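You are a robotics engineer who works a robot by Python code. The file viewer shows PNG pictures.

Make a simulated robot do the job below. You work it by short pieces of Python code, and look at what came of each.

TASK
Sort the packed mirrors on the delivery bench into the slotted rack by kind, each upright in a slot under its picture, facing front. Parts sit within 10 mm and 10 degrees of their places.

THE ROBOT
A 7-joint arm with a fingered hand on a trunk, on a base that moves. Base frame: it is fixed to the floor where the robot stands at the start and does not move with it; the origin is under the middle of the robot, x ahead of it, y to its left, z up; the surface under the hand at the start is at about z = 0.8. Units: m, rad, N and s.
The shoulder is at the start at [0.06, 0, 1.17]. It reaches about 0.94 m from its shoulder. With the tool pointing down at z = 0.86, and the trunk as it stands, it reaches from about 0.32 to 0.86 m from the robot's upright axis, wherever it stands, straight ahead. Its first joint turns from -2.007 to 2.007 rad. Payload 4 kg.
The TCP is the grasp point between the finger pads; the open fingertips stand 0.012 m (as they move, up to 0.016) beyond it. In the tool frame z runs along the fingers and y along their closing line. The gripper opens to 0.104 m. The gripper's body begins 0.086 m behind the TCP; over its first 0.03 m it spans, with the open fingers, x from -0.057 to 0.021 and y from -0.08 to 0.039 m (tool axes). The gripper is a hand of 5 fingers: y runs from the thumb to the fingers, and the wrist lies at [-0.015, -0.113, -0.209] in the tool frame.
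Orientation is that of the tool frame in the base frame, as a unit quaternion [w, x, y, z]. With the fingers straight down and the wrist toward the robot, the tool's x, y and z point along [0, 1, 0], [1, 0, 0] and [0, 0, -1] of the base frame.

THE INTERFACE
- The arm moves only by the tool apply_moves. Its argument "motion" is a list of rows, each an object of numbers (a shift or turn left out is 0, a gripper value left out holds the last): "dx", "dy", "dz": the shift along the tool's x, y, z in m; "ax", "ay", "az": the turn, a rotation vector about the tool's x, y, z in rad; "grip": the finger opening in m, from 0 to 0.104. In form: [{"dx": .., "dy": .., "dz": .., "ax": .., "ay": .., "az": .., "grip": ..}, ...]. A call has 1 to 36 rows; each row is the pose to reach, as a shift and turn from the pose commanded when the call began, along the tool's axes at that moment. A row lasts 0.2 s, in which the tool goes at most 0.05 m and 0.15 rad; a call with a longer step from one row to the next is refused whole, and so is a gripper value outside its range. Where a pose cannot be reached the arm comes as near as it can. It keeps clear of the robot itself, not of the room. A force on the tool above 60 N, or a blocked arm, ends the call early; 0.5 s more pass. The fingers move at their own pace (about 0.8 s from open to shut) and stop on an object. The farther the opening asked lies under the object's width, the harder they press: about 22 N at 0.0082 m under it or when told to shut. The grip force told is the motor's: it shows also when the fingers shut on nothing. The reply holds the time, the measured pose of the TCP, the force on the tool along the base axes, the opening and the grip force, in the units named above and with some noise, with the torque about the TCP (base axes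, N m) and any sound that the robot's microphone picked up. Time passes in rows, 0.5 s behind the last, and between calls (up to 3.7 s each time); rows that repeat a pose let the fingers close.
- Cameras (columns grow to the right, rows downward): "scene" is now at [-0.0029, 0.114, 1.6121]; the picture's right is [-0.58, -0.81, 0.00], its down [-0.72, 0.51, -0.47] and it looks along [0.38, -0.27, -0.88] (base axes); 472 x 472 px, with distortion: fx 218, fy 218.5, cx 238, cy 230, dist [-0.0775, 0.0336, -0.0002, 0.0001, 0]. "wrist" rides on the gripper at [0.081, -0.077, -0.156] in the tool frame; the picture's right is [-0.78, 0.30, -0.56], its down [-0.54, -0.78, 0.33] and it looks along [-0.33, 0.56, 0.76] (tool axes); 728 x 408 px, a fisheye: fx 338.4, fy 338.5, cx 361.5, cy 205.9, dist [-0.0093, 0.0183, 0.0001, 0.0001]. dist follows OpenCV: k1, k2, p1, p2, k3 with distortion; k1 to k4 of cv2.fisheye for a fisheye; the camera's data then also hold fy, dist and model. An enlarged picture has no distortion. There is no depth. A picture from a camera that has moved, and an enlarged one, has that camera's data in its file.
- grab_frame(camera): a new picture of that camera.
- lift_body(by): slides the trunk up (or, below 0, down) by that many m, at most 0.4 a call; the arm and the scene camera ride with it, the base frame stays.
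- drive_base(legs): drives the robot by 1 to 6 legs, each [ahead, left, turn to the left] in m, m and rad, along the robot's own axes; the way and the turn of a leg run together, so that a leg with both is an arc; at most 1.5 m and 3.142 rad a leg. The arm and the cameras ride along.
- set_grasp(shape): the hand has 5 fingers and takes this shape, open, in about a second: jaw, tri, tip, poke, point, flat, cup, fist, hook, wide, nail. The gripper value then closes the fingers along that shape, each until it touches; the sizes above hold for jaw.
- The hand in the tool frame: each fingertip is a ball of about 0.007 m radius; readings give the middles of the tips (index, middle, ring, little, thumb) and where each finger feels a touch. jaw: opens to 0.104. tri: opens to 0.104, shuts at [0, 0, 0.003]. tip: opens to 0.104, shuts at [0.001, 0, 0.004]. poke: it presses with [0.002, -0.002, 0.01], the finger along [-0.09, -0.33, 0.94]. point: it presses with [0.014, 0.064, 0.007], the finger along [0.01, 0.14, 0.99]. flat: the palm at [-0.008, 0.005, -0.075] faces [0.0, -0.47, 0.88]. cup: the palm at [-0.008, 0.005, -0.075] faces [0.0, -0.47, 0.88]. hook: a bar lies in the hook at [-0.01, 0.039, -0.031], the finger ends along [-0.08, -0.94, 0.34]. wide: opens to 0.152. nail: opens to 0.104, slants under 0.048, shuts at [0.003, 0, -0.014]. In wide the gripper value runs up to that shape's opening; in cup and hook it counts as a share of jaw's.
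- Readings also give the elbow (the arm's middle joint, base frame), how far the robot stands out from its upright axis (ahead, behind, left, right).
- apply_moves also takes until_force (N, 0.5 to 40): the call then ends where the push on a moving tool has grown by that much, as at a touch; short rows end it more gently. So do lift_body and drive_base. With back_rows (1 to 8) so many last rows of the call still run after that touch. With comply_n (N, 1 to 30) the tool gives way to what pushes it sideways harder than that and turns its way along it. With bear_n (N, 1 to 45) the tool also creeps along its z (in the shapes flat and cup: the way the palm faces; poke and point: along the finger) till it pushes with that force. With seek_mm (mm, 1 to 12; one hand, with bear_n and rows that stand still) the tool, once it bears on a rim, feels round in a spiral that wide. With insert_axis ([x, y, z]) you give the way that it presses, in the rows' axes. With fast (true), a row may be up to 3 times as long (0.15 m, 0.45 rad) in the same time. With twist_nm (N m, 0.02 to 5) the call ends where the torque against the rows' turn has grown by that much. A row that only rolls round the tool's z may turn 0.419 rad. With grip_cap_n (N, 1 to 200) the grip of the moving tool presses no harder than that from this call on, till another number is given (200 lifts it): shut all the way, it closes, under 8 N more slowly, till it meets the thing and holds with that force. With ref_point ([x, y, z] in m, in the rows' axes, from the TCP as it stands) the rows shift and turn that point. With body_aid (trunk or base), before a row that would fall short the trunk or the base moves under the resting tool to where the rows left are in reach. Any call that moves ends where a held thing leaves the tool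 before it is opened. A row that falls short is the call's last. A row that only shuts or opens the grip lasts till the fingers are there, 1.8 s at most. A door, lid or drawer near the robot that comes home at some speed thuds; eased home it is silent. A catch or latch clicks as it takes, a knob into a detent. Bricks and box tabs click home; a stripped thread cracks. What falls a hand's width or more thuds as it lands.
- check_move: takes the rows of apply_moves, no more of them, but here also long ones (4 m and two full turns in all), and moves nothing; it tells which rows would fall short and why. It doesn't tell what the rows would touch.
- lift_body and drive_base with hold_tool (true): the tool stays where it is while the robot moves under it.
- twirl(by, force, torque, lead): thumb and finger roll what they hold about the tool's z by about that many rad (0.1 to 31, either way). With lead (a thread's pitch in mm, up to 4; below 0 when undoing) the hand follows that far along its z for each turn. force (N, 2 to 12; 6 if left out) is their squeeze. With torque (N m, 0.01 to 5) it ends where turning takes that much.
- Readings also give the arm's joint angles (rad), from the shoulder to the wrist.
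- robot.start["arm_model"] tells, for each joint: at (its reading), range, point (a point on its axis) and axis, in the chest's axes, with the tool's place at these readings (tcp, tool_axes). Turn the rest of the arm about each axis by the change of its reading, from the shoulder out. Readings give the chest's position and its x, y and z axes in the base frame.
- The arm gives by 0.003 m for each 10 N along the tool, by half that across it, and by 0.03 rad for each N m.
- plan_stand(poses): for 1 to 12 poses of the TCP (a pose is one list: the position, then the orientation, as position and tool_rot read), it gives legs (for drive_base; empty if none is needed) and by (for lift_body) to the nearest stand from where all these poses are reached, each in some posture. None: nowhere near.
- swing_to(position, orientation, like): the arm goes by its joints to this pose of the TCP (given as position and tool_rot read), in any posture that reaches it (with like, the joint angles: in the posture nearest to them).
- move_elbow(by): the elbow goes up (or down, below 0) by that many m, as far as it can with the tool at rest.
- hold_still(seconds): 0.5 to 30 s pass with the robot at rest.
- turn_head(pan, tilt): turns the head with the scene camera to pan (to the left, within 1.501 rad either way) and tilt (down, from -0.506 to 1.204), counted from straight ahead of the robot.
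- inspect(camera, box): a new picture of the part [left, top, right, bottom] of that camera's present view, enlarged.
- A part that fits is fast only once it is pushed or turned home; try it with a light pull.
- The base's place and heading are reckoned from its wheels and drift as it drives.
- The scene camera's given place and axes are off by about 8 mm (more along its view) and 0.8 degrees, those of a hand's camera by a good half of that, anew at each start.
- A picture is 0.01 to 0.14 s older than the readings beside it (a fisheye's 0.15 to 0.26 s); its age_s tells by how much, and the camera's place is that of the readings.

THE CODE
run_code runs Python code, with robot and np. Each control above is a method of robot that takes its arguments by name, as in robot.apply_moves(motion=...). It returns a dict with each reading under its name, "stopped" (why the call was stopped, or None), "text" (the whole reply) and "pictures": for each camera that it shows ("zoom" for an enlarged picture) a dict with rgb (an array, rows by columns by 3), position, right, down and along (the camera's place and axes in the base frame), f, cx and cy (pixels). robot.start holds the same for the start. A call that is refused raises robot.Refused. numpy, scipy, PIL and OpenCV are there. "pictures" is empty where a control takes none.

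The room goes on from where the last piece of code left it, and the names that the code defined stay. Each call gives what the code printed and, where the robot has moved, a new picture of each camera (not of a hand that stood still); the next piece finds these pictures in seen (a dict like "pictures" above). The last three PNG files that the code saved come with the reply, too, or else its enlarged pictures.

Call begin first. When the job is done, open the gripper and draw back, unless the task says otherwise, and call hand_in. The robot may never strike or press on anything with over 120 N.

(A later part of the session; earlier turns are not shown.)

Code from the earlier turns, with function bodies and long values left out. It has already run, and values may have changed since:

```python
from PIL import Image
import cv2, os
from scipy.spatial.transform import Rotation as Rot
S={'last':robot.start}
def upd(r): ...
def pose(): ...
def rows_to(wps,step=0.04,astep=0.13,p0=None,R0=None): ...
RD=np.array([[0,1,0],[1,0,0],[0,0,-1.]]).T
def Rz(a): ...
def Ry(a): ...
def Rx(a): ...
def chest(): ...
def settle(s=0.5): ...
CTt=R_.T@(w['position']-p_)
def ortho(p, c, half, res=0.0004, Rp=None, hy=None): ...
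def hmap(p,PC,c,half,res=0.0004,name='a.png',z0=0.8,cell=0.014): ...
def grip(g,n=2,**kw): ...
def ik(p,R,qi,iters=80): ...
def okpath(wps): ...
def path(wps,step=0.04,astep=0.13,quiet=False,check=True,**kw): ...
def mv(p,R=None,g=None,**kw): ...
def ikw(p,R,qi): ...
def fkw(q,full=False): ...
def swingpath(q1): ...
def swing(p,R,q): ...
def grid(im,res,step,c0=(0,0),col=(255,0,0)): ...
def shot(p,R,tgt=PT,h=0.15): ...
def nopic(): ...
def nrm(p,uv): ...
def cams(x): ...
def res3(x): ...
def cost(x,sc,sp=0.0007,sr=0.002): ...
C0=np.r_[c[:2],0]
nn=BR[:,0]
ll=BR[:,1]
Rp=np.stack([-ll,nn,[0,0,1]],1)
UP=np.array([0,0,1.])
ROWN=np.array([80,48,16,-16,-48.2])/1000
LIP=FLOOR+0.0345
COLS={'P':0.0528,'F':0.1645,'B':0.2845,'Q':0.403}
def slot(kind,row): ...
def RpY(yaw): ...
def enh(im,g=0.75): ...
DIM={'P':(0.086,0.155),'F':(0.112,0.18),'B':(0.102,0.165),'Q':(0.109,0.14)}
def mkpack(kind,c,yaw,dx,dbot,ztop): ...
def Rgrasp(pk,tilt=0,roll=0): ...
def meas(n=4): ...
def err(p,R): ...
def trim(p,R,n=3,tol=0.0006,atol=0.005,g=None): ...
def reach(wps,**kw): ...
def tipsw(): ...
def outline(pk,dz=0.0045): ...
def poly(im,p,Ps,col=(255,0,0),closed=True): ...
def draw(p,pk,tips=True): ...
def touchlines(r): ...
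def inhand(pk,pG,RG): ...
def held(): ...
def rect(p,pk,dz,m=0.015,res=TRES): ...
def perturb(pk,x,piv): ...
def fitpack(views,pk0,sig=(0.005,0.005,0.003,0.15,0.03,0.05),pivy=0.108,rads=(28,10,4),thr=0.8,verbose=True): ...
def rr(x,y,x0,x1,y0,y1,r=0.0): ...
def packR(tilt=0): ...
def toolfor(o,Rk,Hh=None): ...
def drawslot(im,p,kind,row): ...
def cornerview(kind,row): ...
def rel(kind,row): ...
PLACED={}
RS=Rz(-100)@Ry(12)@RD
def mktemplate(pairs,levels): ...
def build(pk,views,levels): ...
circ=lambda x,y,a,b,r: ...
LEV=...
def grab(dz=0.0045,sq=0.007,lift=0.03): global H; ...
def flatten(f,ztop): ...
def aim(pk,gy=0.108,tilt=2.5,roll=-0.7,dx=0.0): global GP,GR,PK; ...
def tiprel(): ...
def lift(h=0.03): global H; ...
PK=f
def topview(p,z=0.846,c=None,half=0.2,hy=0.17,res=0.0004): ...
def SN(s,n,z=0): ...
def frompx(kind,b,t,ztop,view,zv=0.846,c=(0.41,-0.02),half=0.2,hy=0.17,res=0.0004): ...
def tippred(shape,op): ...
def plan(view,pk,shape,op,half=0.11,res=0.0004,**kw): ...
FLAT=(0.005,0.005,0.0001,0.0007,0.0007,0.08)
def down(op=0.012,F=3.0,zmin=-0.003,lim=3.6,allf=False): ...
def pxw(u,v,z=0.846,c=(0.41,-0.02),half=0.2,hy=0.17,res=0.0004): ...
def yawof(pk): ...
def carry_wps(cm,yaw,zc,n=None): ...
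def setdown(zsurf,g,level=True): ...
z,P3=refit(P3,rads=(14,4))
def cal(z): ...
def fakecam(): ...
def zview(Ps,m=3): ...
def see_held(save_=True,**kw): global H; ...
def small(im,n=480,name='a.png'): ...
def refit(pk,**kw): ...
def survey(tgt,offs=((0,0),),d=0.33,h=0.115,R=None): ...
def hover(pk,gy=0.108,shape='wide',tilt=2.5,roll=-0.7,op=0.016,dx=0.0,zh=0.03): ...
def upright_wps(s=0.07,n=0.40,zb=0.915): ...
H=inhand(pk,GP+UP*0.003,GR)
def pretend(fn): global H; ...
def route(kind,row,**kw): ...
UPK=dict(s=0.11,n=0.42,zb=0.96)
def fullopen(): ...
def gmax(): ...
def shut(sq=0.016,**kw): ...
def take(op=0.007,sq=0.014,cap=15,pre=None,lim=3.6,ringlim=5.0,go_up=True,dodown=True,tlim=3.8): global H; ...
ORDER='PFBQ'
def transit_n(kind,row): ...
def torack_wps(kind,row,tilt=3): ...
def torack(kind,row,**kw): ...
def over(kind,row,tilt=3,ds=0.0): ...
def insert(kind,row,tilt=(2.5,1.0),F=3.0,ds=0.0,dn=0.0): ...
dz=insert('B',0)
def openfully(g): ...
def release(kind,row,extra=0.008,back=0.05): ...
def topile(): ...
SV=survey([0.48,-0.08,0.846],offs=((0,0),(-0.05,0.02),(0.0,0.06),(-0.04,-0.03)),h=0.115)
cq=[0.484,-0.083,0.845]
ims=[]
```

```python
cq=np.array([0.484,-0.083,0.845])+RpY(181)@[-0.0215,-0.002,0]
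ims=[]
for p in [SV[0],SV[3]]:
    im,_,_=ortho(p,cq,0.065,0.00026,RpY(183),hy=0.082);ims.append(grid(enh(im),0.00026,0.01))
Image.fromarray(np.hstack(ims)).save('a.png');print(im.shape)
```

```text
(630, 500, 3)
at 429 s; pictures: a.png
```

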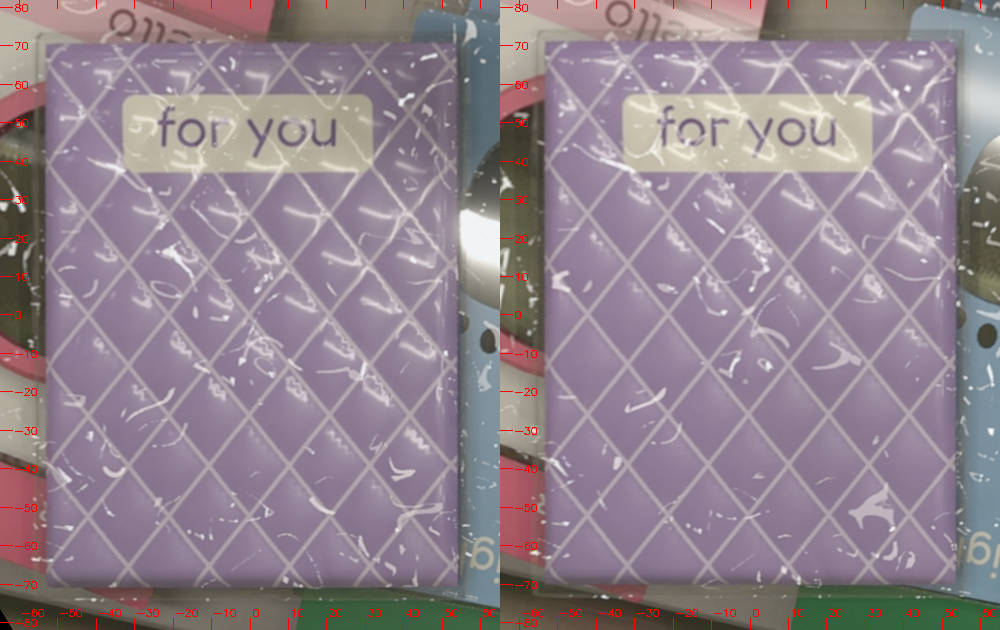

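```python
DIM['Q']=(0.109,0.143)
pk=dict(kind='Q',o=np.r_[cq[:2],0.8415]+RpY(183)@[0,-0.0713,0],R=RpY(183))
LEV['Q']=[(0.0035,lambda x,y:rr(x,y,-0.051,0.051,0.003,0.140))]
imt=build(pk,SV,LEV['Q'])
def aim(pk,gy=0.108,tilt=2.5,roll=-0.7,dx=0.0,flip=False):
    global PK,GP,GR,AIM
    AIM=dict(gy=gy,tilt=tilt,roll=roll,dx=dx,flip=flip)
    PK=pk;GR=Rgrasp(pk)@(Rz(180) if flip else np.eye(3))@Ry(tilt)@Rx(roll);GP=pk['o']+pk['R'][:,1]*gy+pk['R'][:,0]*dx
def hover(shape='wide',op=0.012,zh=0.028):
    pk=PK;w_=DIM[pk['kind']][0];cn=float((GP+GR@CTt)@nn)
    if cn>0.568: raise RuntimeError('camera near wall %.3f'%cn)
    if S['last']['shape']!=shape: upd(robot.set_grasp(shape=shape))
    ok,t=okpath([(GP+UP*0.08,GR),(GP+UP*0.005,GR)])
    if not ok: raise RuntimeError(t)
    g=min(w_+op,gmax())
    if g==0.104 and shape=='tri': fullopen()
    r=path([(GP+UP*0.08,GR,g),(GP+UP*0.05,GR),(GP+UP*zh,GR)],quiet=True,check=False);settle()
    print(r['joint angles'])
    z,pk=refit(pk,rads=(14,4));aim(pk,**AIM)
    return z
Q1=pk
imp=plan(SV[0],pk,'wide',0.117,gy=0.0765,tilt=3.5,roll=-1,flip=True)
zp=survey(P3['o']+P3['R'][:,1]*0.08+nn*0.0,offs=((0.05,0),),h=0.1)[0]
print('free:',outline(fitpack([zp],P3,sig=(0.005,0.005,0.004,0.04,0.04,0.08)))[:,2])
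P3=flatten(fitpack([zp],P3,sig=FLAT),0.855);print(P3['o'],P3['yaw'])
Image.fromarray(np.hstack([cv2.resize(enh(imt),(440,550)),imp,cv2.resize(draw(zp,P3,False),(550,550))])).save('a.png')
```

```text
[896]
fit inl 272/310 yrange 4.0 136.0 d mm [-0.8  0.2  0.1] deg [-0.   0.  -0.2] sd [0.04 0.04 0.03]
fit inl 503/523 yrange 4.0 136.0 d mm [-0.1  0.4 -0.1] deg [-0.  -0.  -0.2] sd [0.04 0.04 0.02]
fit inl 255/287 yrange 4.0 136.0 d mm [-0.1  0.2 -0.1] deg [ 0.  -0.  -0.1] sd [0.04 0.04 0.03]
[840]
cam n 0.544 wrist [0.4475 0.0103 1.0472]
[-0.712, 0.757, -0.785, 2.135, 0.178, 0.531, 1.644]
fit inl 345/357 yrange 4.0 145.0 d mm [ 0.5  2.4 -0. ] deg [-0.2  1.1  0.3] sd [0.2  0.2  0.06]
free: [0.8562 0.8546 0.854  0.8556]
fit inl 349/354 yrange 4.0 145.0 d mm [ 0.5  2.4 -0.1] deg [0.  0.  0.3] sd [0.04 0.04 0.05]
[ 0.1989 -0.0588  0.8505] -17.20511369419164
at 430 s; pictures: scene, wrist, a.png
```

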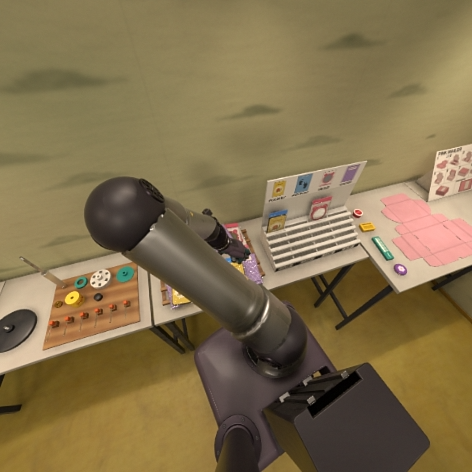

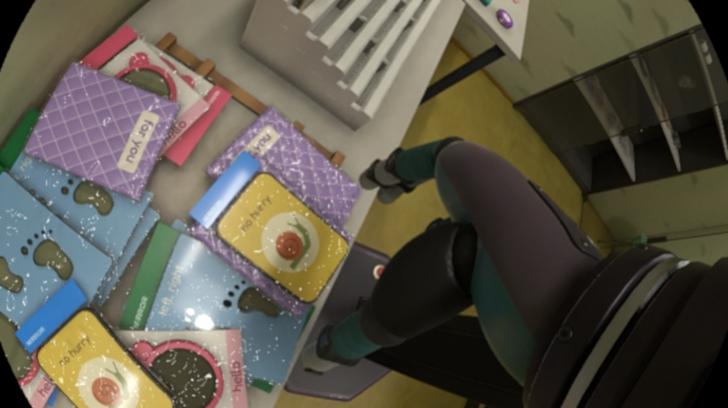

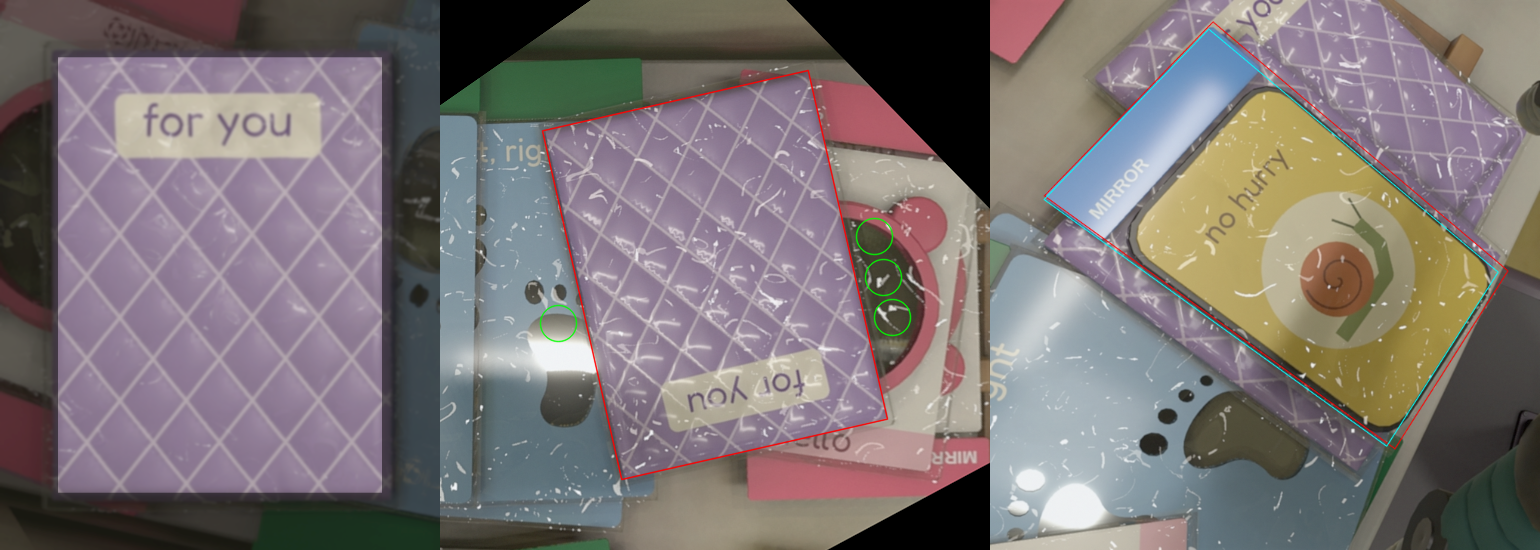

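```python
def hop_wps(cm,yaw,zsurf,clear=0.011,zover=None):
    hp=held();L=DIM[hp['kind']][1]/2;c0=hp['o']+hp['R'][:,1]*L;y0=yawof(hp);dy=(yaw-y0+180)%360-180
    p0,R0=pose();zc=max((zover or zsurf)+0.0045+clear,c0[2]);wps=[]
    for c,t in [(np.r_[c0[:2],zc],0),(np.r_[cm[:2],zc],1),(np.r_[cm[:2],zsurf+0.0045+0.008],1)]:
        Rr=Rz(dy*t);wps.append((c+Rr@(p0-c0),Rr@R0))
    return wps
def hop(cm,yaw,zsurf,**kw):
    wps=hop_wps(cm,yaw,zsurf,**kw);kind=H['kind'];w_=DIM[kind][0]
    rows=rows_to(wps[:1],step=0.01)+[];p0,R0=pose()
    rows=rows_to([(p0+(wps[0][0]-p0)*0.5,R0),wps[0],wps[0],wps[1],wps[1],wps[2]],step=0.028,astep=0.13)
    r=upd(robot.apply_moves(motion=rows));print('hop',r['stopped'],r['grip_force'],touchlines(r))
    if r['stopped']: raise RuntimeError('hop')
    p,R=wps[2]
    r=upd(robot.apply_moves(motion=rows_to([(p-UP*0.012,R)],step=0.003),until_force=2.0));print('set',((pose()[0]-p)*1000).round(1)+[0,0,8],r['contact_force'])
    hp=held();openfully(w_+0.010)
    p0,R0=pose();path([(p0+UP*0.012,R0),(p0+UP*0.03,R0)],step=0.008,check=False,quiet=True);settle()
    return flatten(hp,zsurf+0.009)
aim(Q1,gy=0.0765,tilt=3.5,roll=-1,flip=True)
mv(GP+UP*0.12-nn*0.02,GR,quiet=True)
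z=hover();print(tiprel())
ped=P3['o']+P3['R'][:,1]*0.074
print(okpath(pretend(lambda:hop_wps(ped,P3['yaw']+180,0.855))))
take(op=0.008,cap=11,go_up=False,ringlim=6.8,tlim=4.4)
pk=hop(ped,P3['yaw']+180,0.855)
z,pk=refit(pk,rads=(28,10,4));small(draw(z,pk));print((pk['o']+pk['R'][:,1]*0.0715-ped)@P3['R'])
```

```text
[-0.459, 1.435, -0.74, 1.293, 0.133, 0.588, 1.712]
fit inl 270/271 yrange 4.0 109.0 d mm [-0.8  0.   0.1] deg [-0.   0.  -0.1] sd [0.04 0.04 0.03]
[[-66.4, 69.2, 32.6], [-67.8, 85.6, 30.9], [-67.3, 102.1, 33.2], [67.5, 76.4, 29.9]]
(True, 'every row is in reach')
trim 1 [ 0.7  0.8 -2.7] [ 0.35 -0.19 -0.01]
down [-1.  -1.1  2.2] [0.24, 0.25, 0.81] ['touch: [-, [-0.0156, 0.0686, 0.0077], -, -, -]'] [[-66.0, 71.5, 4.5], [-65.3, 88.0, 1.0], [-66.9, 103.9, 5.5], [65.8, 77.1, 2.9]]
shut 0.1143 11.4 [-0.31, 0.59, 3.39] ['touch: [[0.0064, 0.057, 0.0012], [-0.0131, 0.0596, 0.004], [-0.0268, 0.0569, -0.001], -, [-0.0013, -0.0546, 0.0021]]'] [[-61.7, 72.4, 5.6], [-62.3, 88.5, 3.9], [-61.6, 104.7, 4.6], [58.9, 77.2, 1.9]]
Traceback (most recent call last):
  File "code82", line 24, in <module>
    take(op=0.008,cap=11,go_up=False,ringlim=6.8,tlim=4.4)
    ~~~~^^^^^^^^^^^^^^^^^^^^^^^^^^^^^^^^^^^^^^^^^^^^^^^^^^
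  File "code75", line 13, in take
    grip(min(DIM[PK['kind']][0]+op,gmax()));raise RuntimeError('poor grip')
                                            ^^^^^^^^^^^^^^^^^^^^^^^^^^^^^^^
RuntimeError: poor grip
at 445 s; pictures: scene, wrist, 641_zoom.png
```

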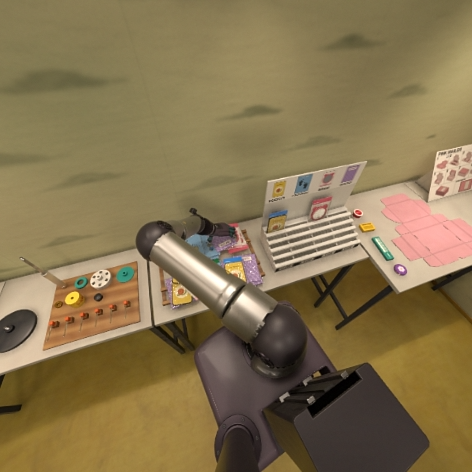

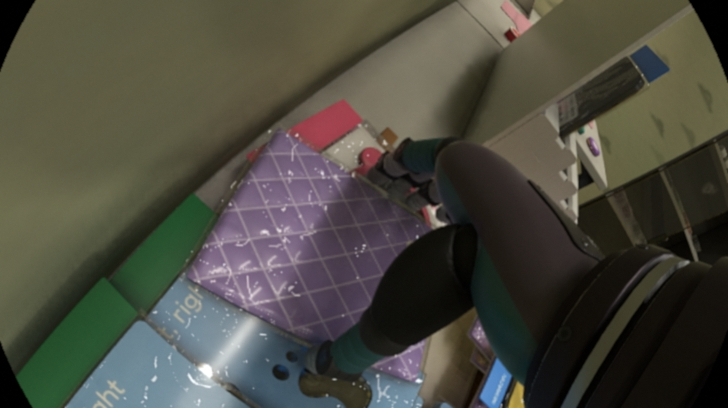

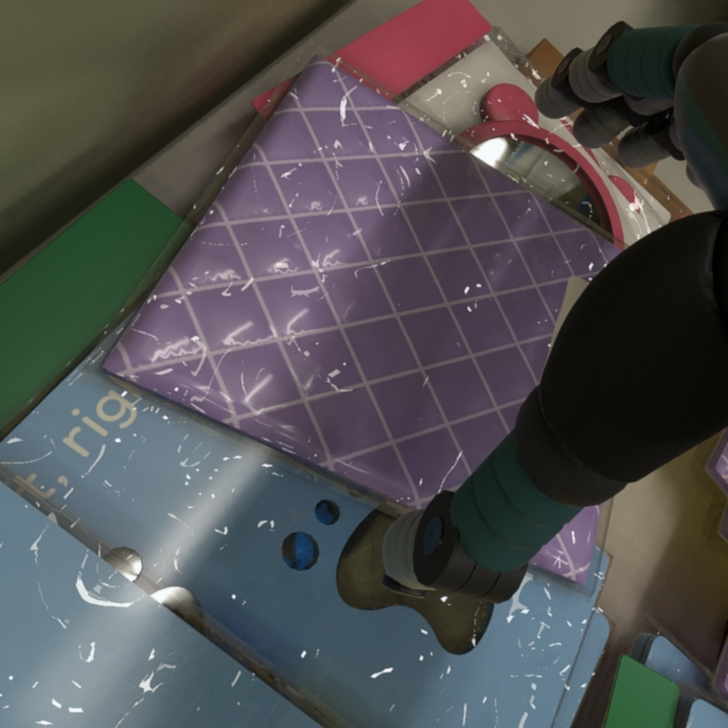

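```python
p0,R0=pose();mv(p0+UP*0.026,R0,0.121,quiet=True,step=0.008);settle()
z,pk=refit(PK,rads=(14,4))
im,_,_=ortho(SV[0],SN(0.06,0.49,0.833),0.11,0.0003,Rp,hy=0.1);Image.fromarray(grid(enh(im),0.0003,0.01,(0.06,0.49))).save('a.png')
c=pk['o']+pk['R'][:,1]*0.0715;print(-c@ll,c@nn,pk['yaw'])
```

```text
fit inl 271/274 yrange 4.0 109.0 d mm [-2.6 -0.6 -0.2] deg [-0.  -0.  -0.2] sd [0.04 0.04 0.03]
0.023664575626986626 0.4982472144801768 -177.3253824733387
at 447 s; pictures: scene, wrist, a.png
```

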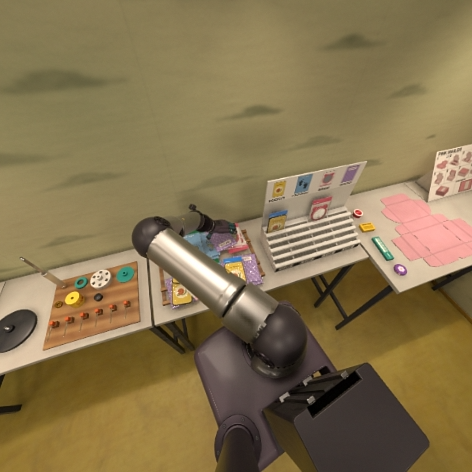

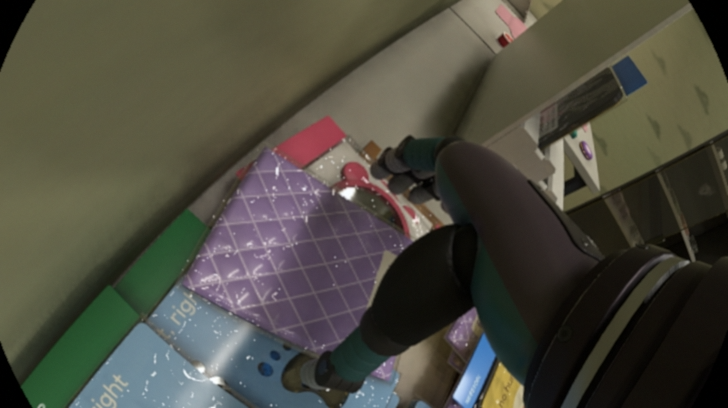

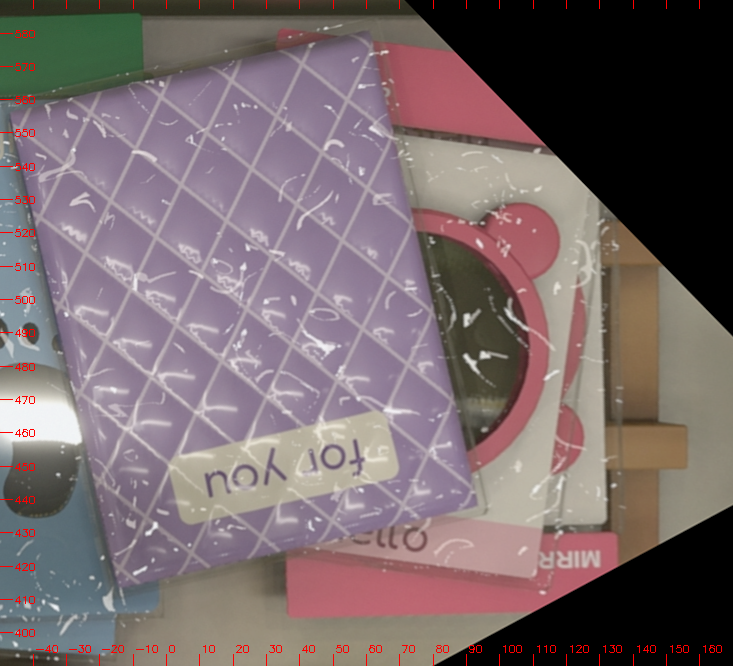

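```python
aim(pk,gy=0.0765,tilt=0.5,roll=-0.5,flip=True)
down(op=0.007,F=4);shut(sq=0.012,grip_cap_n=9)
pG,RG=pose();H=inhand(PK,pG,RG)
def slide(cm,yaw,up=0.004,hold=0):
    hp=held();L=DIM[hp['kind']][1]/2;c0=hp['o']+hp['R'][:,1]*L;dy=(yaw-yawof(hp)+180)%360-180;p0,R0=pose()
    c=np.r_[cm[:2],c0[2]+up];Rr=Rz(dy)
    r=upd(robot.apply_moves(motion=rows_to([(p0+UP*up,R0),(c+Rr@(p0-c0),Rr@R0)],step=0.012,astep=0.08)));print('slide',r['stopped'],r['grip_force'],r['contact_force'],touchlines(r))
    for i in range(hold):
        r=settle(1.5);print(r['t'],r['grip_force'],r['mean force'],r['width'],touchlines(r))
    hp=held();w_=DIM[hp['kind']][0];p0,R0=pose()
    r=upd(robot.apply_moves(motion=rows_to([(p0-UP*(up-0.001),R0)],step=0.002),until_force=2.0))
    openfully(w_+0.012);p0,R0=pose();path([(p0+UP*0.012,R0),(p0+UP*0.026,R0)],step=0.008,check=False,quiet=True);settle()
    return flatten(hp,PK['o'][2]+0.0045)
pk=slide(SN(0.0725,0.487),161.4,up=0.006,hold=4)
z,pk=refit(pk,rads=(22,10,4));small(draw(z,pk));c=pk['o']+pk['R'][:,1]*0.0715;print(-c@ll,c@nn,pk['yaw'])
```

```text
trim 1 [-0.7 -0.7  0.7] [ 0.08  0.18 -0.08]
down [0.3 0.5 2.4] [-0.34, -0.18, 2.61] ['touch: [-, [-0.0117, 0.0691, 0.0082], -, -, -]'] [[-63.8, 70.2, 3.0], [-66.3, 87.3, 2.1], [-64.9, 104.4, 5.4], [65.0, 76.5, 2.9]]
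shut 0.1124 9.0 [-0.22, -0.4, 3.51] ['touch: [[0.0057, 0.0553, -0.0001], [-0.0118, 0.0625, 0.007], [-0.0281, 0.0562, -0.0001], -, [0.0005, -0.0535, -0.0001]]'] [[-61.8, 69.4, 2.0], [-63.1, 86.0, 2.1], [-62.7, 103.7, 4.3], [58.0, 75.5, 1.5]]
slide None 9.3 [0.1, 0.0, -1.3] ['touch: [[0.006, 0.0557, 0.0007], [-0.0107, 0.0556, 0.0016], [-0.0281, 0.0562, 0.0018], -, [0.0004, -0.054, 0.0]]']
460.0 9.4 [-0.14, -0.15, -0.96] 0.1108 ['touch: [[0.0056, 0.0556, 0.0014], [-0.0108, 0.056, 0.0016], [-0.0282, 0.056, 0.0016], -, [0.0001, -0.0546, -0.0005]]']
461.5 9.3 [-0.01, -0.11, -1.2] 0.1108 ['touch: [[0.0057, 0.0556, 0.001], [-0.0117, 0.0558, 0.0022], [-0.0279, 0.0562, 0.0008], -, [-0.0003, -0.0542, 0.0001]]']
463.0 8.5 [-0.09, -0.26, -0.98] 0.1116 ['touch: [[0.006, 0.0556, 0.0012], [-0.0117, 0.0556, 0.0016], [-0.0277, 0.0553, 0.001], -, [0.0001, -0.0538, 0.0002]]']
464.5 9.1 [-0.11, -0.09, -1.16] 0.1116 ['touch: [[0.0058, 0.0559, 0.0008], [-0.0111, 0.0556, 0.0015], [-0.0289, 0.0564, 0.0011], -, [0.0003, -0.0539, 0.0005]]']
open 0 0.1208 0.1 []
fit inl 150/152 yrange 4.0 113.0 d mm [-2.5 -0.2  0.1] deg [-0.   0.   0.1] sd [0.04 0.04 0.04]
0.07341622490462966 0.4859859221690286 161.54012933344512
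at 468 s; pictures: scene, wrist, a.png
```

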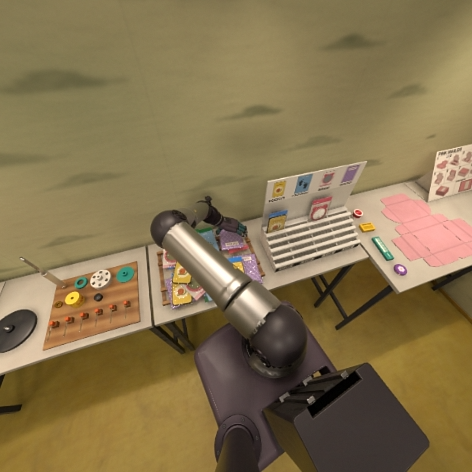

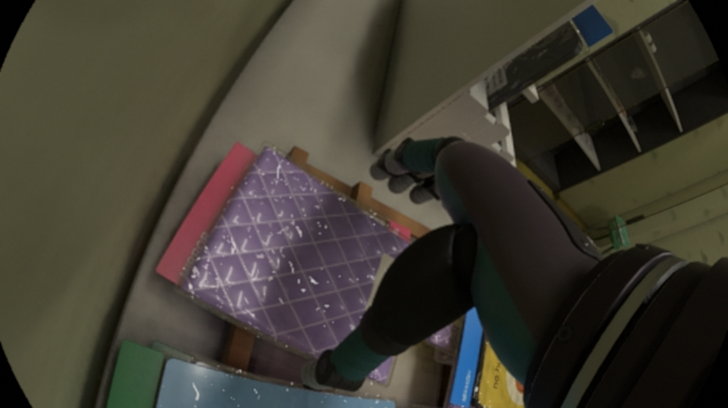

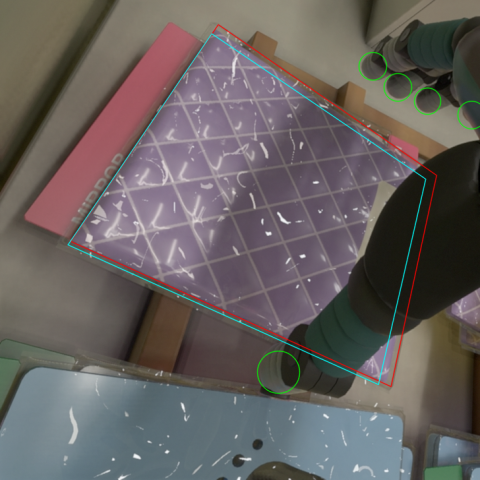

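```python
def take(op=0.007,sq=0.014,cap=15,pre=None,lim=3.6,ringlim=5.0,go_up=True,dodown=True,tlim=3.8,zmin=-0.003,F=3.5):
    global H
    if dodown: down(op=op,lim=lim,zmin=zmin,F=F)
    shut(sq=sq,grip_cap_n=cap)
    r=S['last'];t=np.array(tiprel());wide=r['shape']=='wide'
    if r['grip_force']<0.6*cap or max(t[[0,1,3],2])>tlim or (wide and t[2,2]>ringlim):
        openfully(DIM[PK['kind']][0]+op);raise RuntimeError('poor grip')
    pG,RG=pose();H=inhand(PK,pG,RG)
    r=path([(pG+UP*0.004,RG)]+([(pG+UP*0.005+pre,RG)] if pre is not None else [])+[(pG+UP*0.011+(0 if pre is None else pre),RG)],step=0.004,check=False,quiet=True)
    print('lift',r['width'],r['grip_force'],touchlines(r))
    if r['stopped'] or r['grip_force']<0.6*cap: raise RuntimeError('lost')
    if go_up:
        r=path(upright_wps(**UPK),step=0.025,astep=0.14,check=False);print(r['joint angles'],r['grip_force'],touchlines(r))
def turn_wps(cm,yaw,dyaw_sign,zc,via=None):
    hp=held();L=DIM[hp['kind']][1]/2;c0=hp['o']+hp['R'][:,1]*L;dy=(yaw-yawof(hp))%360
    if dyaw_sign<0: dy-=360
    p0,R0=pose();wps=[];via=0.5*(c0+cm) if via is None else via
    for t,c in [(0,c0),(0.2,0.3*c0+0.7*via),(0.4,via),(0.6,via),(0.8,0.5*via+0.5*cm),(1,cm)]:
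        Rr=Rz(dy*t);wps.append((np.r_[c[:2],zc]+Rr@(p0-c0),Rr@R0))
    return wps
def land(zsurf):
    hp=held();L=DIM[hp['kind']][1]/2;c0=hp['o']+hp['R'][:,1]*L;p0,R0=pose();w_=DIM[hp['kind']][0]
    p=p0+UP*(zsurf+0.0045-c0[2])
    rows=rows_to([(p+UP*0.009,R0)],step=0.006) if p0[2]>p[2]+0.012 else []
    if rows: upd(robot.apply_moves(motion=rows,until_force=4.0))
    r=upd(robot.apply_moves(motion=rows_to([(p-UP*0.004,R0)],step=0.003),until_force=2.0));print('set',((pose()[0]-p)*1000).round(1),r['contact_force'])
    hp=held();openfully(w_+0.010)
    p0,R0=pose();path([(p0+UP*0.012,R0),(p0+UP*0.03,R0)],step=0.008,check=False,quiet=True);settle()
    return flatten(hp,zsurf+0.009)
aim(pk,gy=0.075,tilt=4.5,roll=-0.5,flip=True);print((GP+GR@CTt)@nn)
via=SN(0.0,0.39)
ok,t=okpath(pretend(lambda:turn_wps(ped,P3['yaw'],+1,0.874,via)));print(t);assert ok
take(op=0.008,cap=13,go_up=False,zmin=0.0005,lim=4.5)
r=path(turn_wps(ped,P3['yaw'],+1,0.874,via),step=0.03,astep=0.145,check=False);print(r['joint angles'],touchlines(r))
pk=land(0.855)
z,pk=refit(pk,rads=(22,10,4));small(draw(z,pk));print((pk['o']+pk['R'][:,1]*0.0715-ped)@P3['R'],pk['yaw'])
```

```text
0.5618014418656684
every row is in reach
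trim 1 [ 1.7 -1.5  0.5] [0.17 0.08 0.07]
down [ 1.4  0.8 -0.1] [-0.3, -0.19, -0.04] [] [[-64.4, 68.7, 2.0], [-65.0, 85.7, -0.0], [-64.3, 102.3, 2.8], [67.1, 72.8, 1.0]]
shut 0.1108 13.0 [0.07, 0.28, 0.85] ['touch: [[0.0061, 0.0564, -0.0006], [-0.0112, 0.0565, 0.0016], [-0.0282, 0.0558, -0.0022], -, [0.0001, -0.0545, -0.0021]]'] [[-60.6, 67.6, 0.8], [-61.2, 85.1, -1.4], [-59.4, 102.1, -0.5], [60.3, 73.3, -0.8]]
lift 0.1014 12.6 ['touch: [[0.0053, 0.0572, 0.0002], [-0.0111, 0.0569, 0.0024], [-0.0279, 0.0575, -0.0026], -, [0.0002, -0.0534, -0.0004]]']
t 483.9 pos [ 0.2718 -0.0838  0.874 ] q [-0.037  0.151  0.988  0.01 ] F [0.2, -0.3, -0.8] w 0.1014 gf 13.2 stop None
[-0.225, 1.508, -0.941, 1.773, -1.361, -1.588, 0.307] ['touch: [[0.0053, 0.0558, 0.0021], [-0.0111, 0.0557, 0.0017], [-0.0278, 0.0558, -0.0013], -, [-0.0005, -0.0538, 0.0013]]']
set [0.1 1.9 2.2] [0.8, -0.5, 0.1]
open 0 0.1176 0.1 []
fit inl 85/90 yrange 12.0 113.0 d mm [ 3.1 -0.1 -0.2] deg [-0.  -0.  -0.2] sd [0.04 0.04 0.07]
[0.0023 0.0001 0.009 ] -17.563898031685895
at 489 s; pictures: scene, wrist, a.png
```

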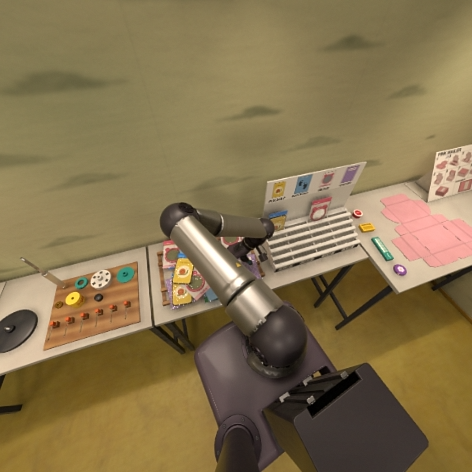

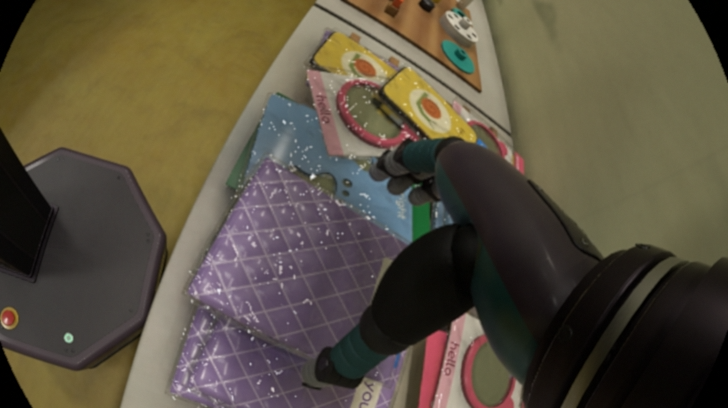

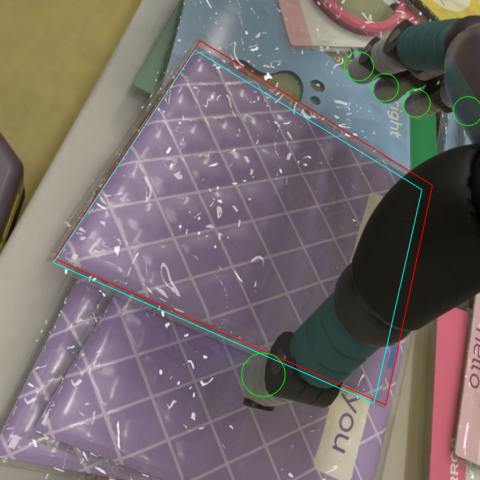

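```python
def unflip(c=None):
    p0,R0=pose();c=SN(0.0,0.40,1.0) if c is None else c
    r=path([(np.r_[p0[:2],max(p0[2],0.95)],R0),(c,Rz(-20)@RD),(c,Rz(-100)@RD)],quiet=True,astep=0.145);print(r['joint angles'],r['elbow'])
def checkroute(kind,row):
    def fn():
        p4,R4=toolfor(slot(kind,row),packR(2));return upright_wps(**UPK)+torack_wps(kind,row)+[(p4,R4)]
    ok,t=okpath(pretend(fn));print(t);return ok
unflip()
aim(pk,gy=0.092,tilt=4.5,roll=-0.5)
z=hover();small(draw(z,PK));checkroute('Q',0)
```

```text
[-0.26, 0.892, -0.236, 1.618, -0.557, 0.915, 2.243] [0.1801, 0.0721, 1.4884]
[-0.398, 1.107, -0.365, 1.892, -0.6, 0.515, 2.667]
fit inl 108/112 yrange 4.0 136.0 d mm [0.3 0.4 0. ] deg [ 0.   0.  -0.2] sd [0.04 0.04 0.05]
every row is in reach
at 498 s; pictures: scene, wrist, a.png
```

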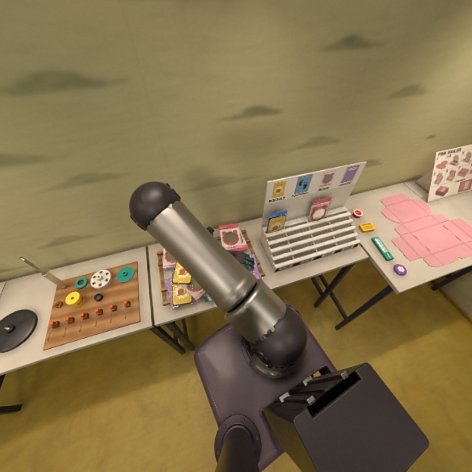

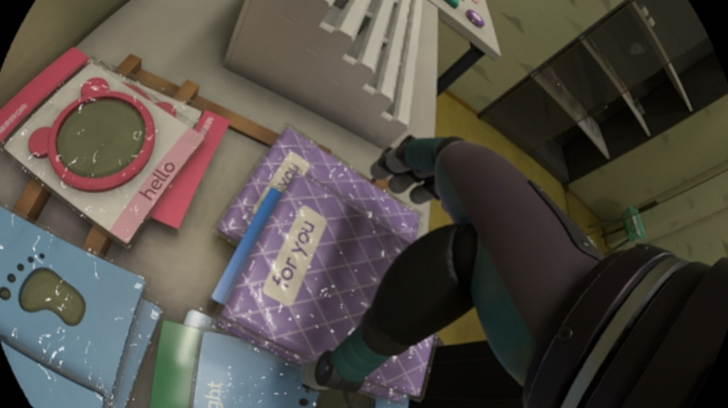

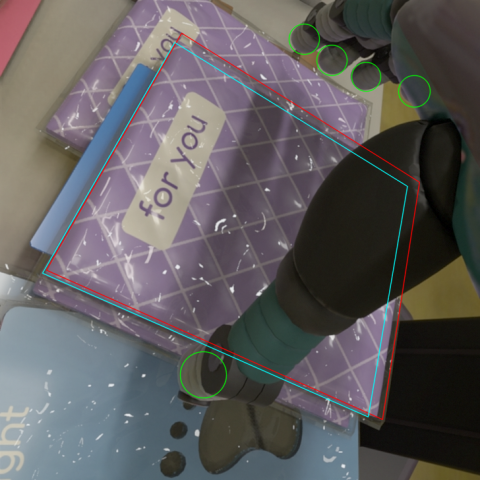

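```python
take(op=0.008,cap=15,zmin=0.0,lim=4.5)
z,f=torack('Q',0,pivy=0.09)
im=over('Q',0)
Image.fromarray(np.hstack([cv2.resize(draw(z,f),(500,500),interpolation=cv2.INTER_AREA),cv2.resize(im,(500,500),interpolation=cv2.INTER_AREA)])).save('a.png')
print(tipsw()[3]-slot('Q',0))
```

```text
trim 1 [ 0.6 -0.1  1.3] [ 0.01 -0.36  0.09]
down [-0.8  0.   0.3] [0.17, -0.14, 0.2] [] [[64.6, 97.0, 2.9], [66.4, 80.6, -0.5], [66.1, 63.2, 2.6], [-67.4, 90.7, 1.0]]
shut 0.1017 15.3 [0.13, 0.52, 1.72] ['touch: [[0.006, 0.0584, -0.001], [-0.0105, 0.0567, 0.0018], [-0.0276, 0.0563, -0.0022], -, [0.0009, -0.0523, -0.0016]]'] [[62.4, 98.8, 2.8], [62.0, 81.2, -0.7], [63.0, 65.1, 1.8], [-57.7, 92.9, -1.3]]
lift 0.1004 15.3 ['touch: [[0.0059, 0.0579, -0.0015], [-0.0114, 0.0583, 0.002], [-0.0268, 0.0576, -0.0023], -, [0.0001, -0.052, -0.0008]]']
t 511.7 pos [ 0.3894 -0.1782  1.0536] q [ 0.066  0.654 -0.059  0.751] F [-0.4, -0.6, -0.9] w 0.1005 gf 15.4 stop None
[-0.918, 1.847, -0.887, 1.977, 1.419, -0.735, 2.302] 15.4 ['touch: [[0.0065, 0.0567, -0.0001], [-0.0116, 0.0565, 0.0014], [-0.0281, 0.0571, -0.0022], -, [0.0009, -0.0531, -0.001]]']
t 517.2 pos [ 0.253  -0.6756  1.0354] q [ 0.066  0.655 -0.06   0.75 ] F [0.4, 1.2, -1.5] w 0.1002 gf 14.2 stop None
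[0.761, 1.897, -1.201, 1.014, 0.473, -1.154, 2.639] [0.1566, -0.2276, 1.1544] ['touch: [[0.0059, 0.0577, 0.0011], [-0.0111, 0.0556, 0.0028], [-0.0278, 0.0568, -0.0014], -, [0.0007, -0.0528, 0.0004]]']
fit inl 216/218 yrange 12.0 133.0 d mm [ 2.9 -1.  -1.7] deg [-0.9  0.2 -1. ] sd [0.11 0.12 0.05]
H [-92.9   1.1  -5.7] sag -5.7 tips over mid [ 3.5 -0.2  1.3  2.6]
trim 1 [-0.4  0.8  0.5] [ 0.01  0.08 -0.2 ]
bottom s,n,z mm [ 0.7  0.2 41.5]  tilt,yaw,roll [ 3.1  0.2 -0. ]
[-0.0284 -0.0493  0.0904]
at 522 s; pictures: scene, wrist, a.png
```

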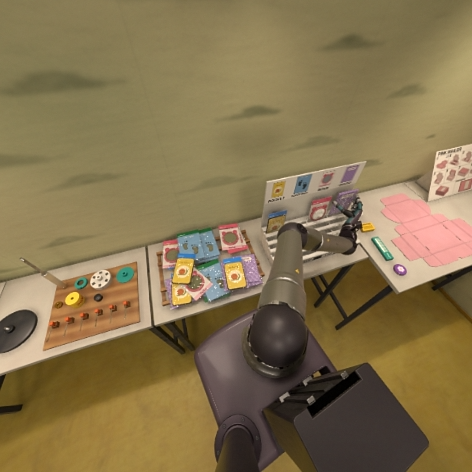

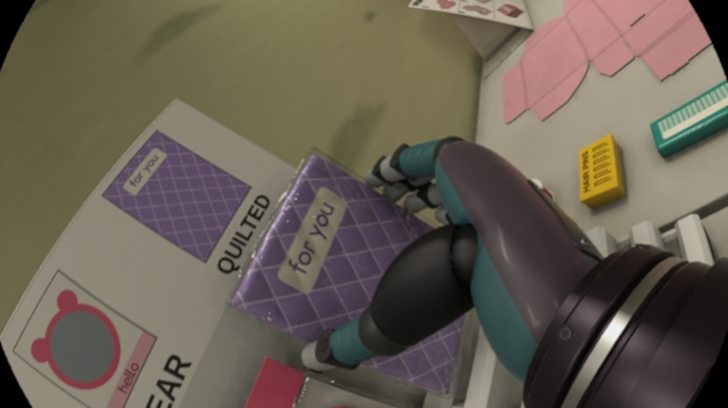

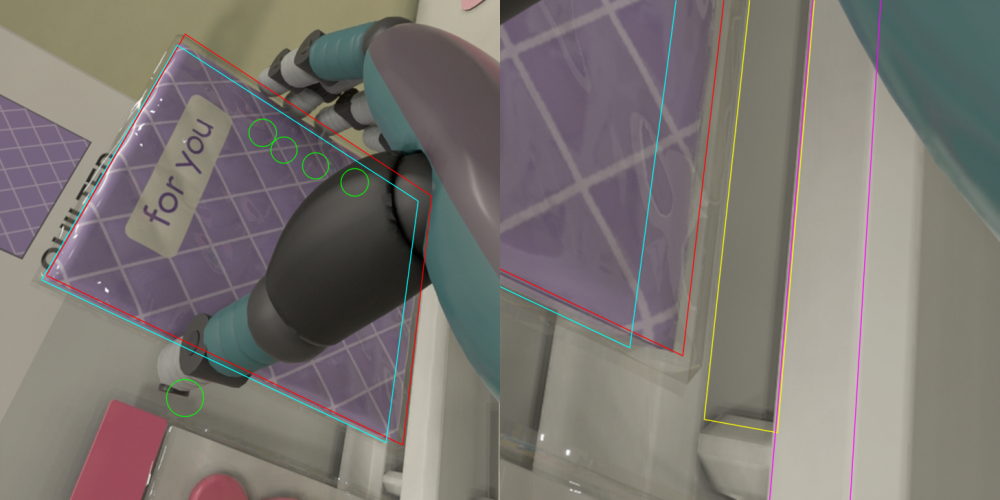

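```python
dz=insert('Q',0)
if dz<0.005: z,f=release('Q',0)
else: nopic()
```

```text
insert True bottom s,n,z mm [ 0.2 -0.   0.3]  tilt,yaw,roll [ 0.9 -0.3  0.1] [-0.57, 0.06, 1.3] 14.9 ['touch: [[0.0059, 0.0573, 0.0007], [-0.0109, 0.0564, 0.002], [-0.0274, 0.0562, -0.0019], -, [0.0013, -0.053, -0.0005]]']
open 0 0.1187 0.0 []
fit inl 206/206 yrange 16.0 133.0 d mm [-0.4  1.6  1. ] deg [ 0.5 -0.3 -0.2] sd [0.16 0.13 0.06]
placed Q 0 s,n,z [-0.8 -0.1  1.6] deg [ 0.5 -0.3 -0.2]
at 531 s; pictures: scene, wrist, a.png
```

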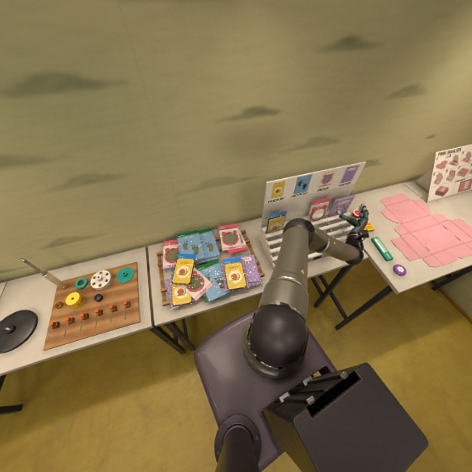

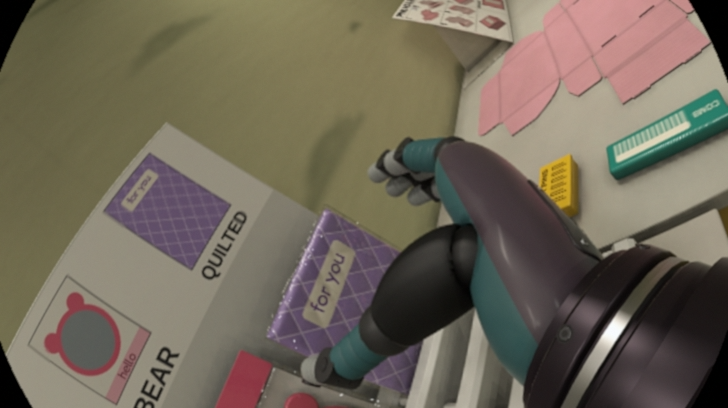

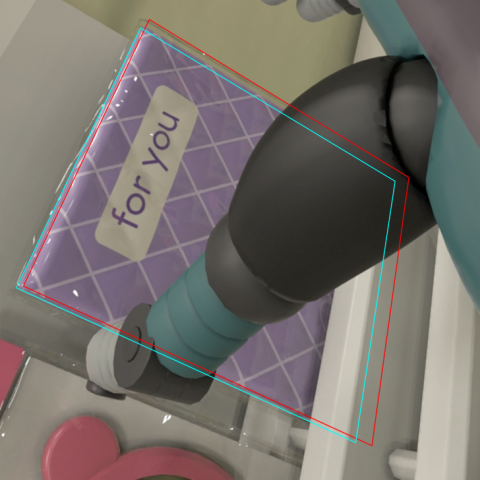

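```python
def scan(s,n,z=0.84,d=0.36,h=0.17,half=0.18,hy=0.18,name='a.png'):
    global TV
    v=survey(SN(s,n,z),d=d,h=h)[0];c=SN(s,n,z)
    TV=dict(view=v,zv=z,c=c[:2],half=half,hy=hy)
    Image.fromarray(topview(v,z,c,half,hy)).save(name);return v
def find(kind,b,t,ztop,free=True):
    pk=frompx(kind,b,t,ztop,**TV)
    f=fitpack([TV['view']],pk,sig=(0.005,0.005,0.004,0.04,0.04,0.08));print('corner z',outline(f)[:,2])
    pk=flatten(fitpack([TV['view']],flatten(f,ztop),sig=FLAT,rads=(14,4)),ztop);c=pk['o']+pk['R'][:,1]*DIM[kind][1]/2
    print('centre s,n',round(-c@ll,4),round(c@nn,4),'yaw',round(pk['yaw'],1));return pk
topile()
v=scan(-0.135,0.41,h=0.2)
```

```text
[-0.73, 0.874, -0.908, 1.747, 0.29, 0.871, 1.564]
[-0.96, 0.981, -0.841, 1.658, 0.349, 0.97, 1.838]
at 540 s; pictures: scene, wrist, a.png
```

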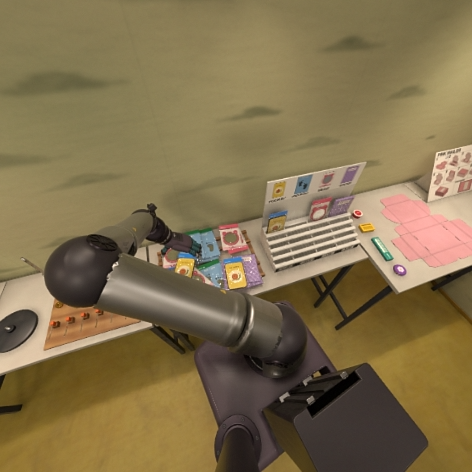

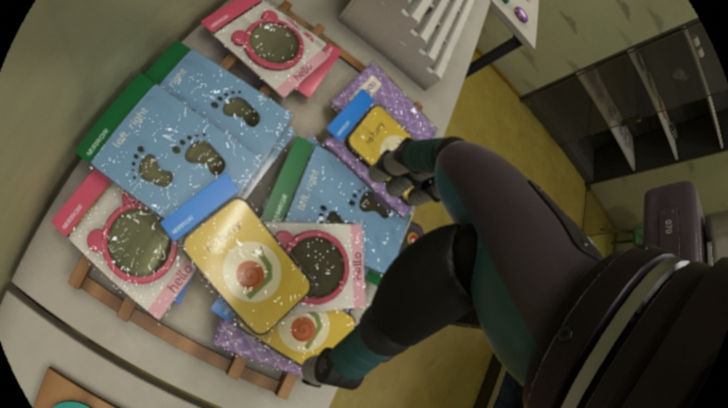

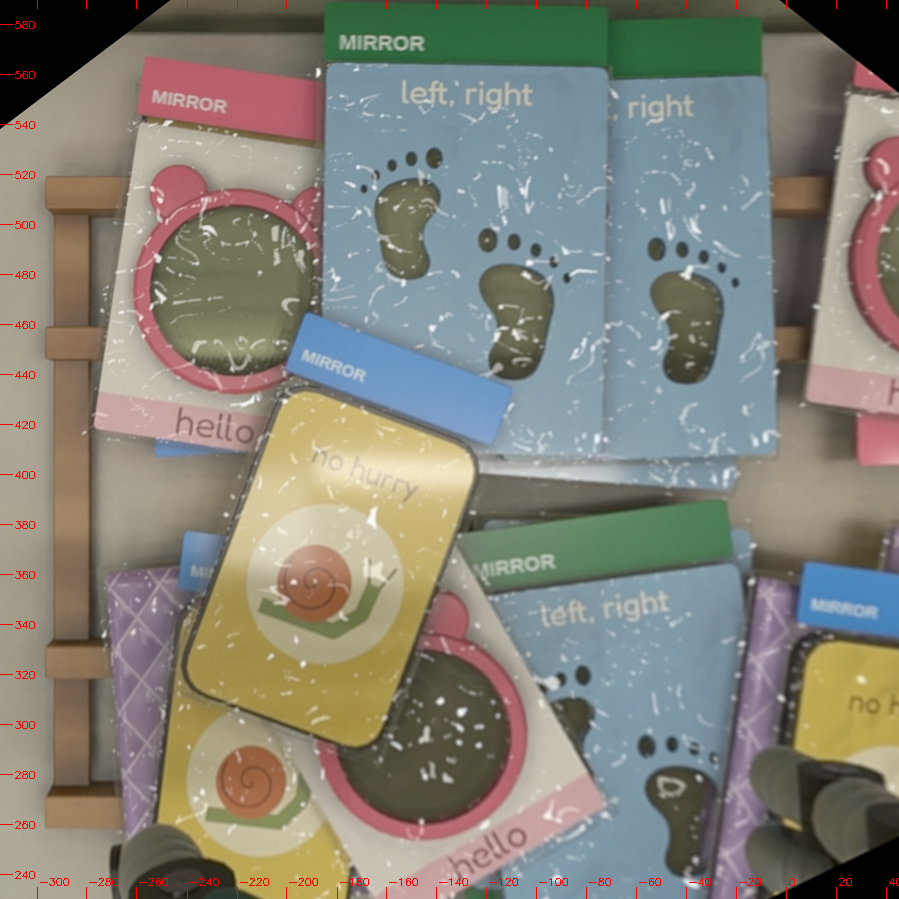

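```python
pk=find('P',(274,728),(409,351),0.855)
imp=plan(v,pk,'tri',0.098,gy=0.08,tilt=-1,roll=-0.7)
z=hover('tri',op=0.012)
Image.fromarray(np.hstack([imp,cv2.resize(draw(z,PK),(550,550),interpolation=cv2.INTER_AREA)])).save('a.png')
take(op=0.010,sq=0.014,cap=14,go_up=False)
r=path(hop_wps(SN(-0.150,0.305),-17,0.846,clear=0.009)[:2],step=0.02,check=False)
P2=land(0.846)
z,P2=refit(P2,rads=(22,10,4));print(P2['o'])
```

```text
fit inl 364/366 yrange 4.0 145.0 d mm [ 0.4  0.  -0.6] deg [-0.   0.1 -0.1] sd [0.22 0.27 0.04]
corner z [0.8545 0.8543 0.8543 0.8544]
fit inl 362/365 yrange 4.0 145.0 d mm [-0.1  0.  -0.2] deg [ 0.  0. -0.] sd [0.04 0.04 0.03]
centre s,n -0.1791 0.3759 yaw -29.6
cam n 0.483 wrist [0.4503 0.2173 1.0583]
[-0.768, 1.489, -0.77, 1.075, 0.431, 1.318, 2.257]
fit inl 247/250 yrange 4.0 145.0 d mm [ 0.1 -1.2  0.2] deg [-0. -0. -0.] sd [0.04 0.04 0.04]
trim 0 [ 0.4 -0.4 -0.1] [ 0.29  0.04 -0.09]
down [-0.2 -0.6  5.6] [0.36, -0.17, 0.53] ['touch: [-, [-0.0077, 0.0567, 0.0122], -, -, -]'] [[56.0, 88.6, 2.4], [56.1, 72.5, 2.3], [-7.0, 56.0, 61.2], [-55.7, 79.3, 3.5]]
shut 0.0917 14.1 [0.05, -0.55, 2.17] ['touch: [[0.0095, 0.0448, 0.0026], [-0.0094, 0.0451, 0.0042], -, -, [0.0005, -0.041, 0.0025]]'] [[52.2, 87.9, 2.2], [51.3, 71.3, 3.2], [-5.1, 56.0, 71.1], [-45.0, 80.1, 1.3]]
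lift 0.0917 14.1 ['touch: [[0.0089, 0.0447, 0.0038], [-0.0097, 0.0446, 0.0038], -, -, [-0.0004, -0.041, 0.003]]']
t 552.8 pos [0.3295 0.0934 0.8669] q [ 0.001  0.989 -0.149 -0.011] F [0.7, -0.6, -1.6] w 0.0917 gf 14.5 stop None
set [-0.7  0.   0.7] [-0.3, -0.9, 1.2]
open 0 0.0954 0.1 ['touch: [-, -, -, -, [0.0004, -0.0418, 0.0049]]']
fit inl 223/230 yrange 8.0 145.0 d mm [ 2.9 -1.2 -0.1] deg [0.  0.  0.1] sd [0.04 0.04 0.04]
[0.2504 0.1156 0.8505]
at 558 s; pictures: scene, wrist, a.png
```

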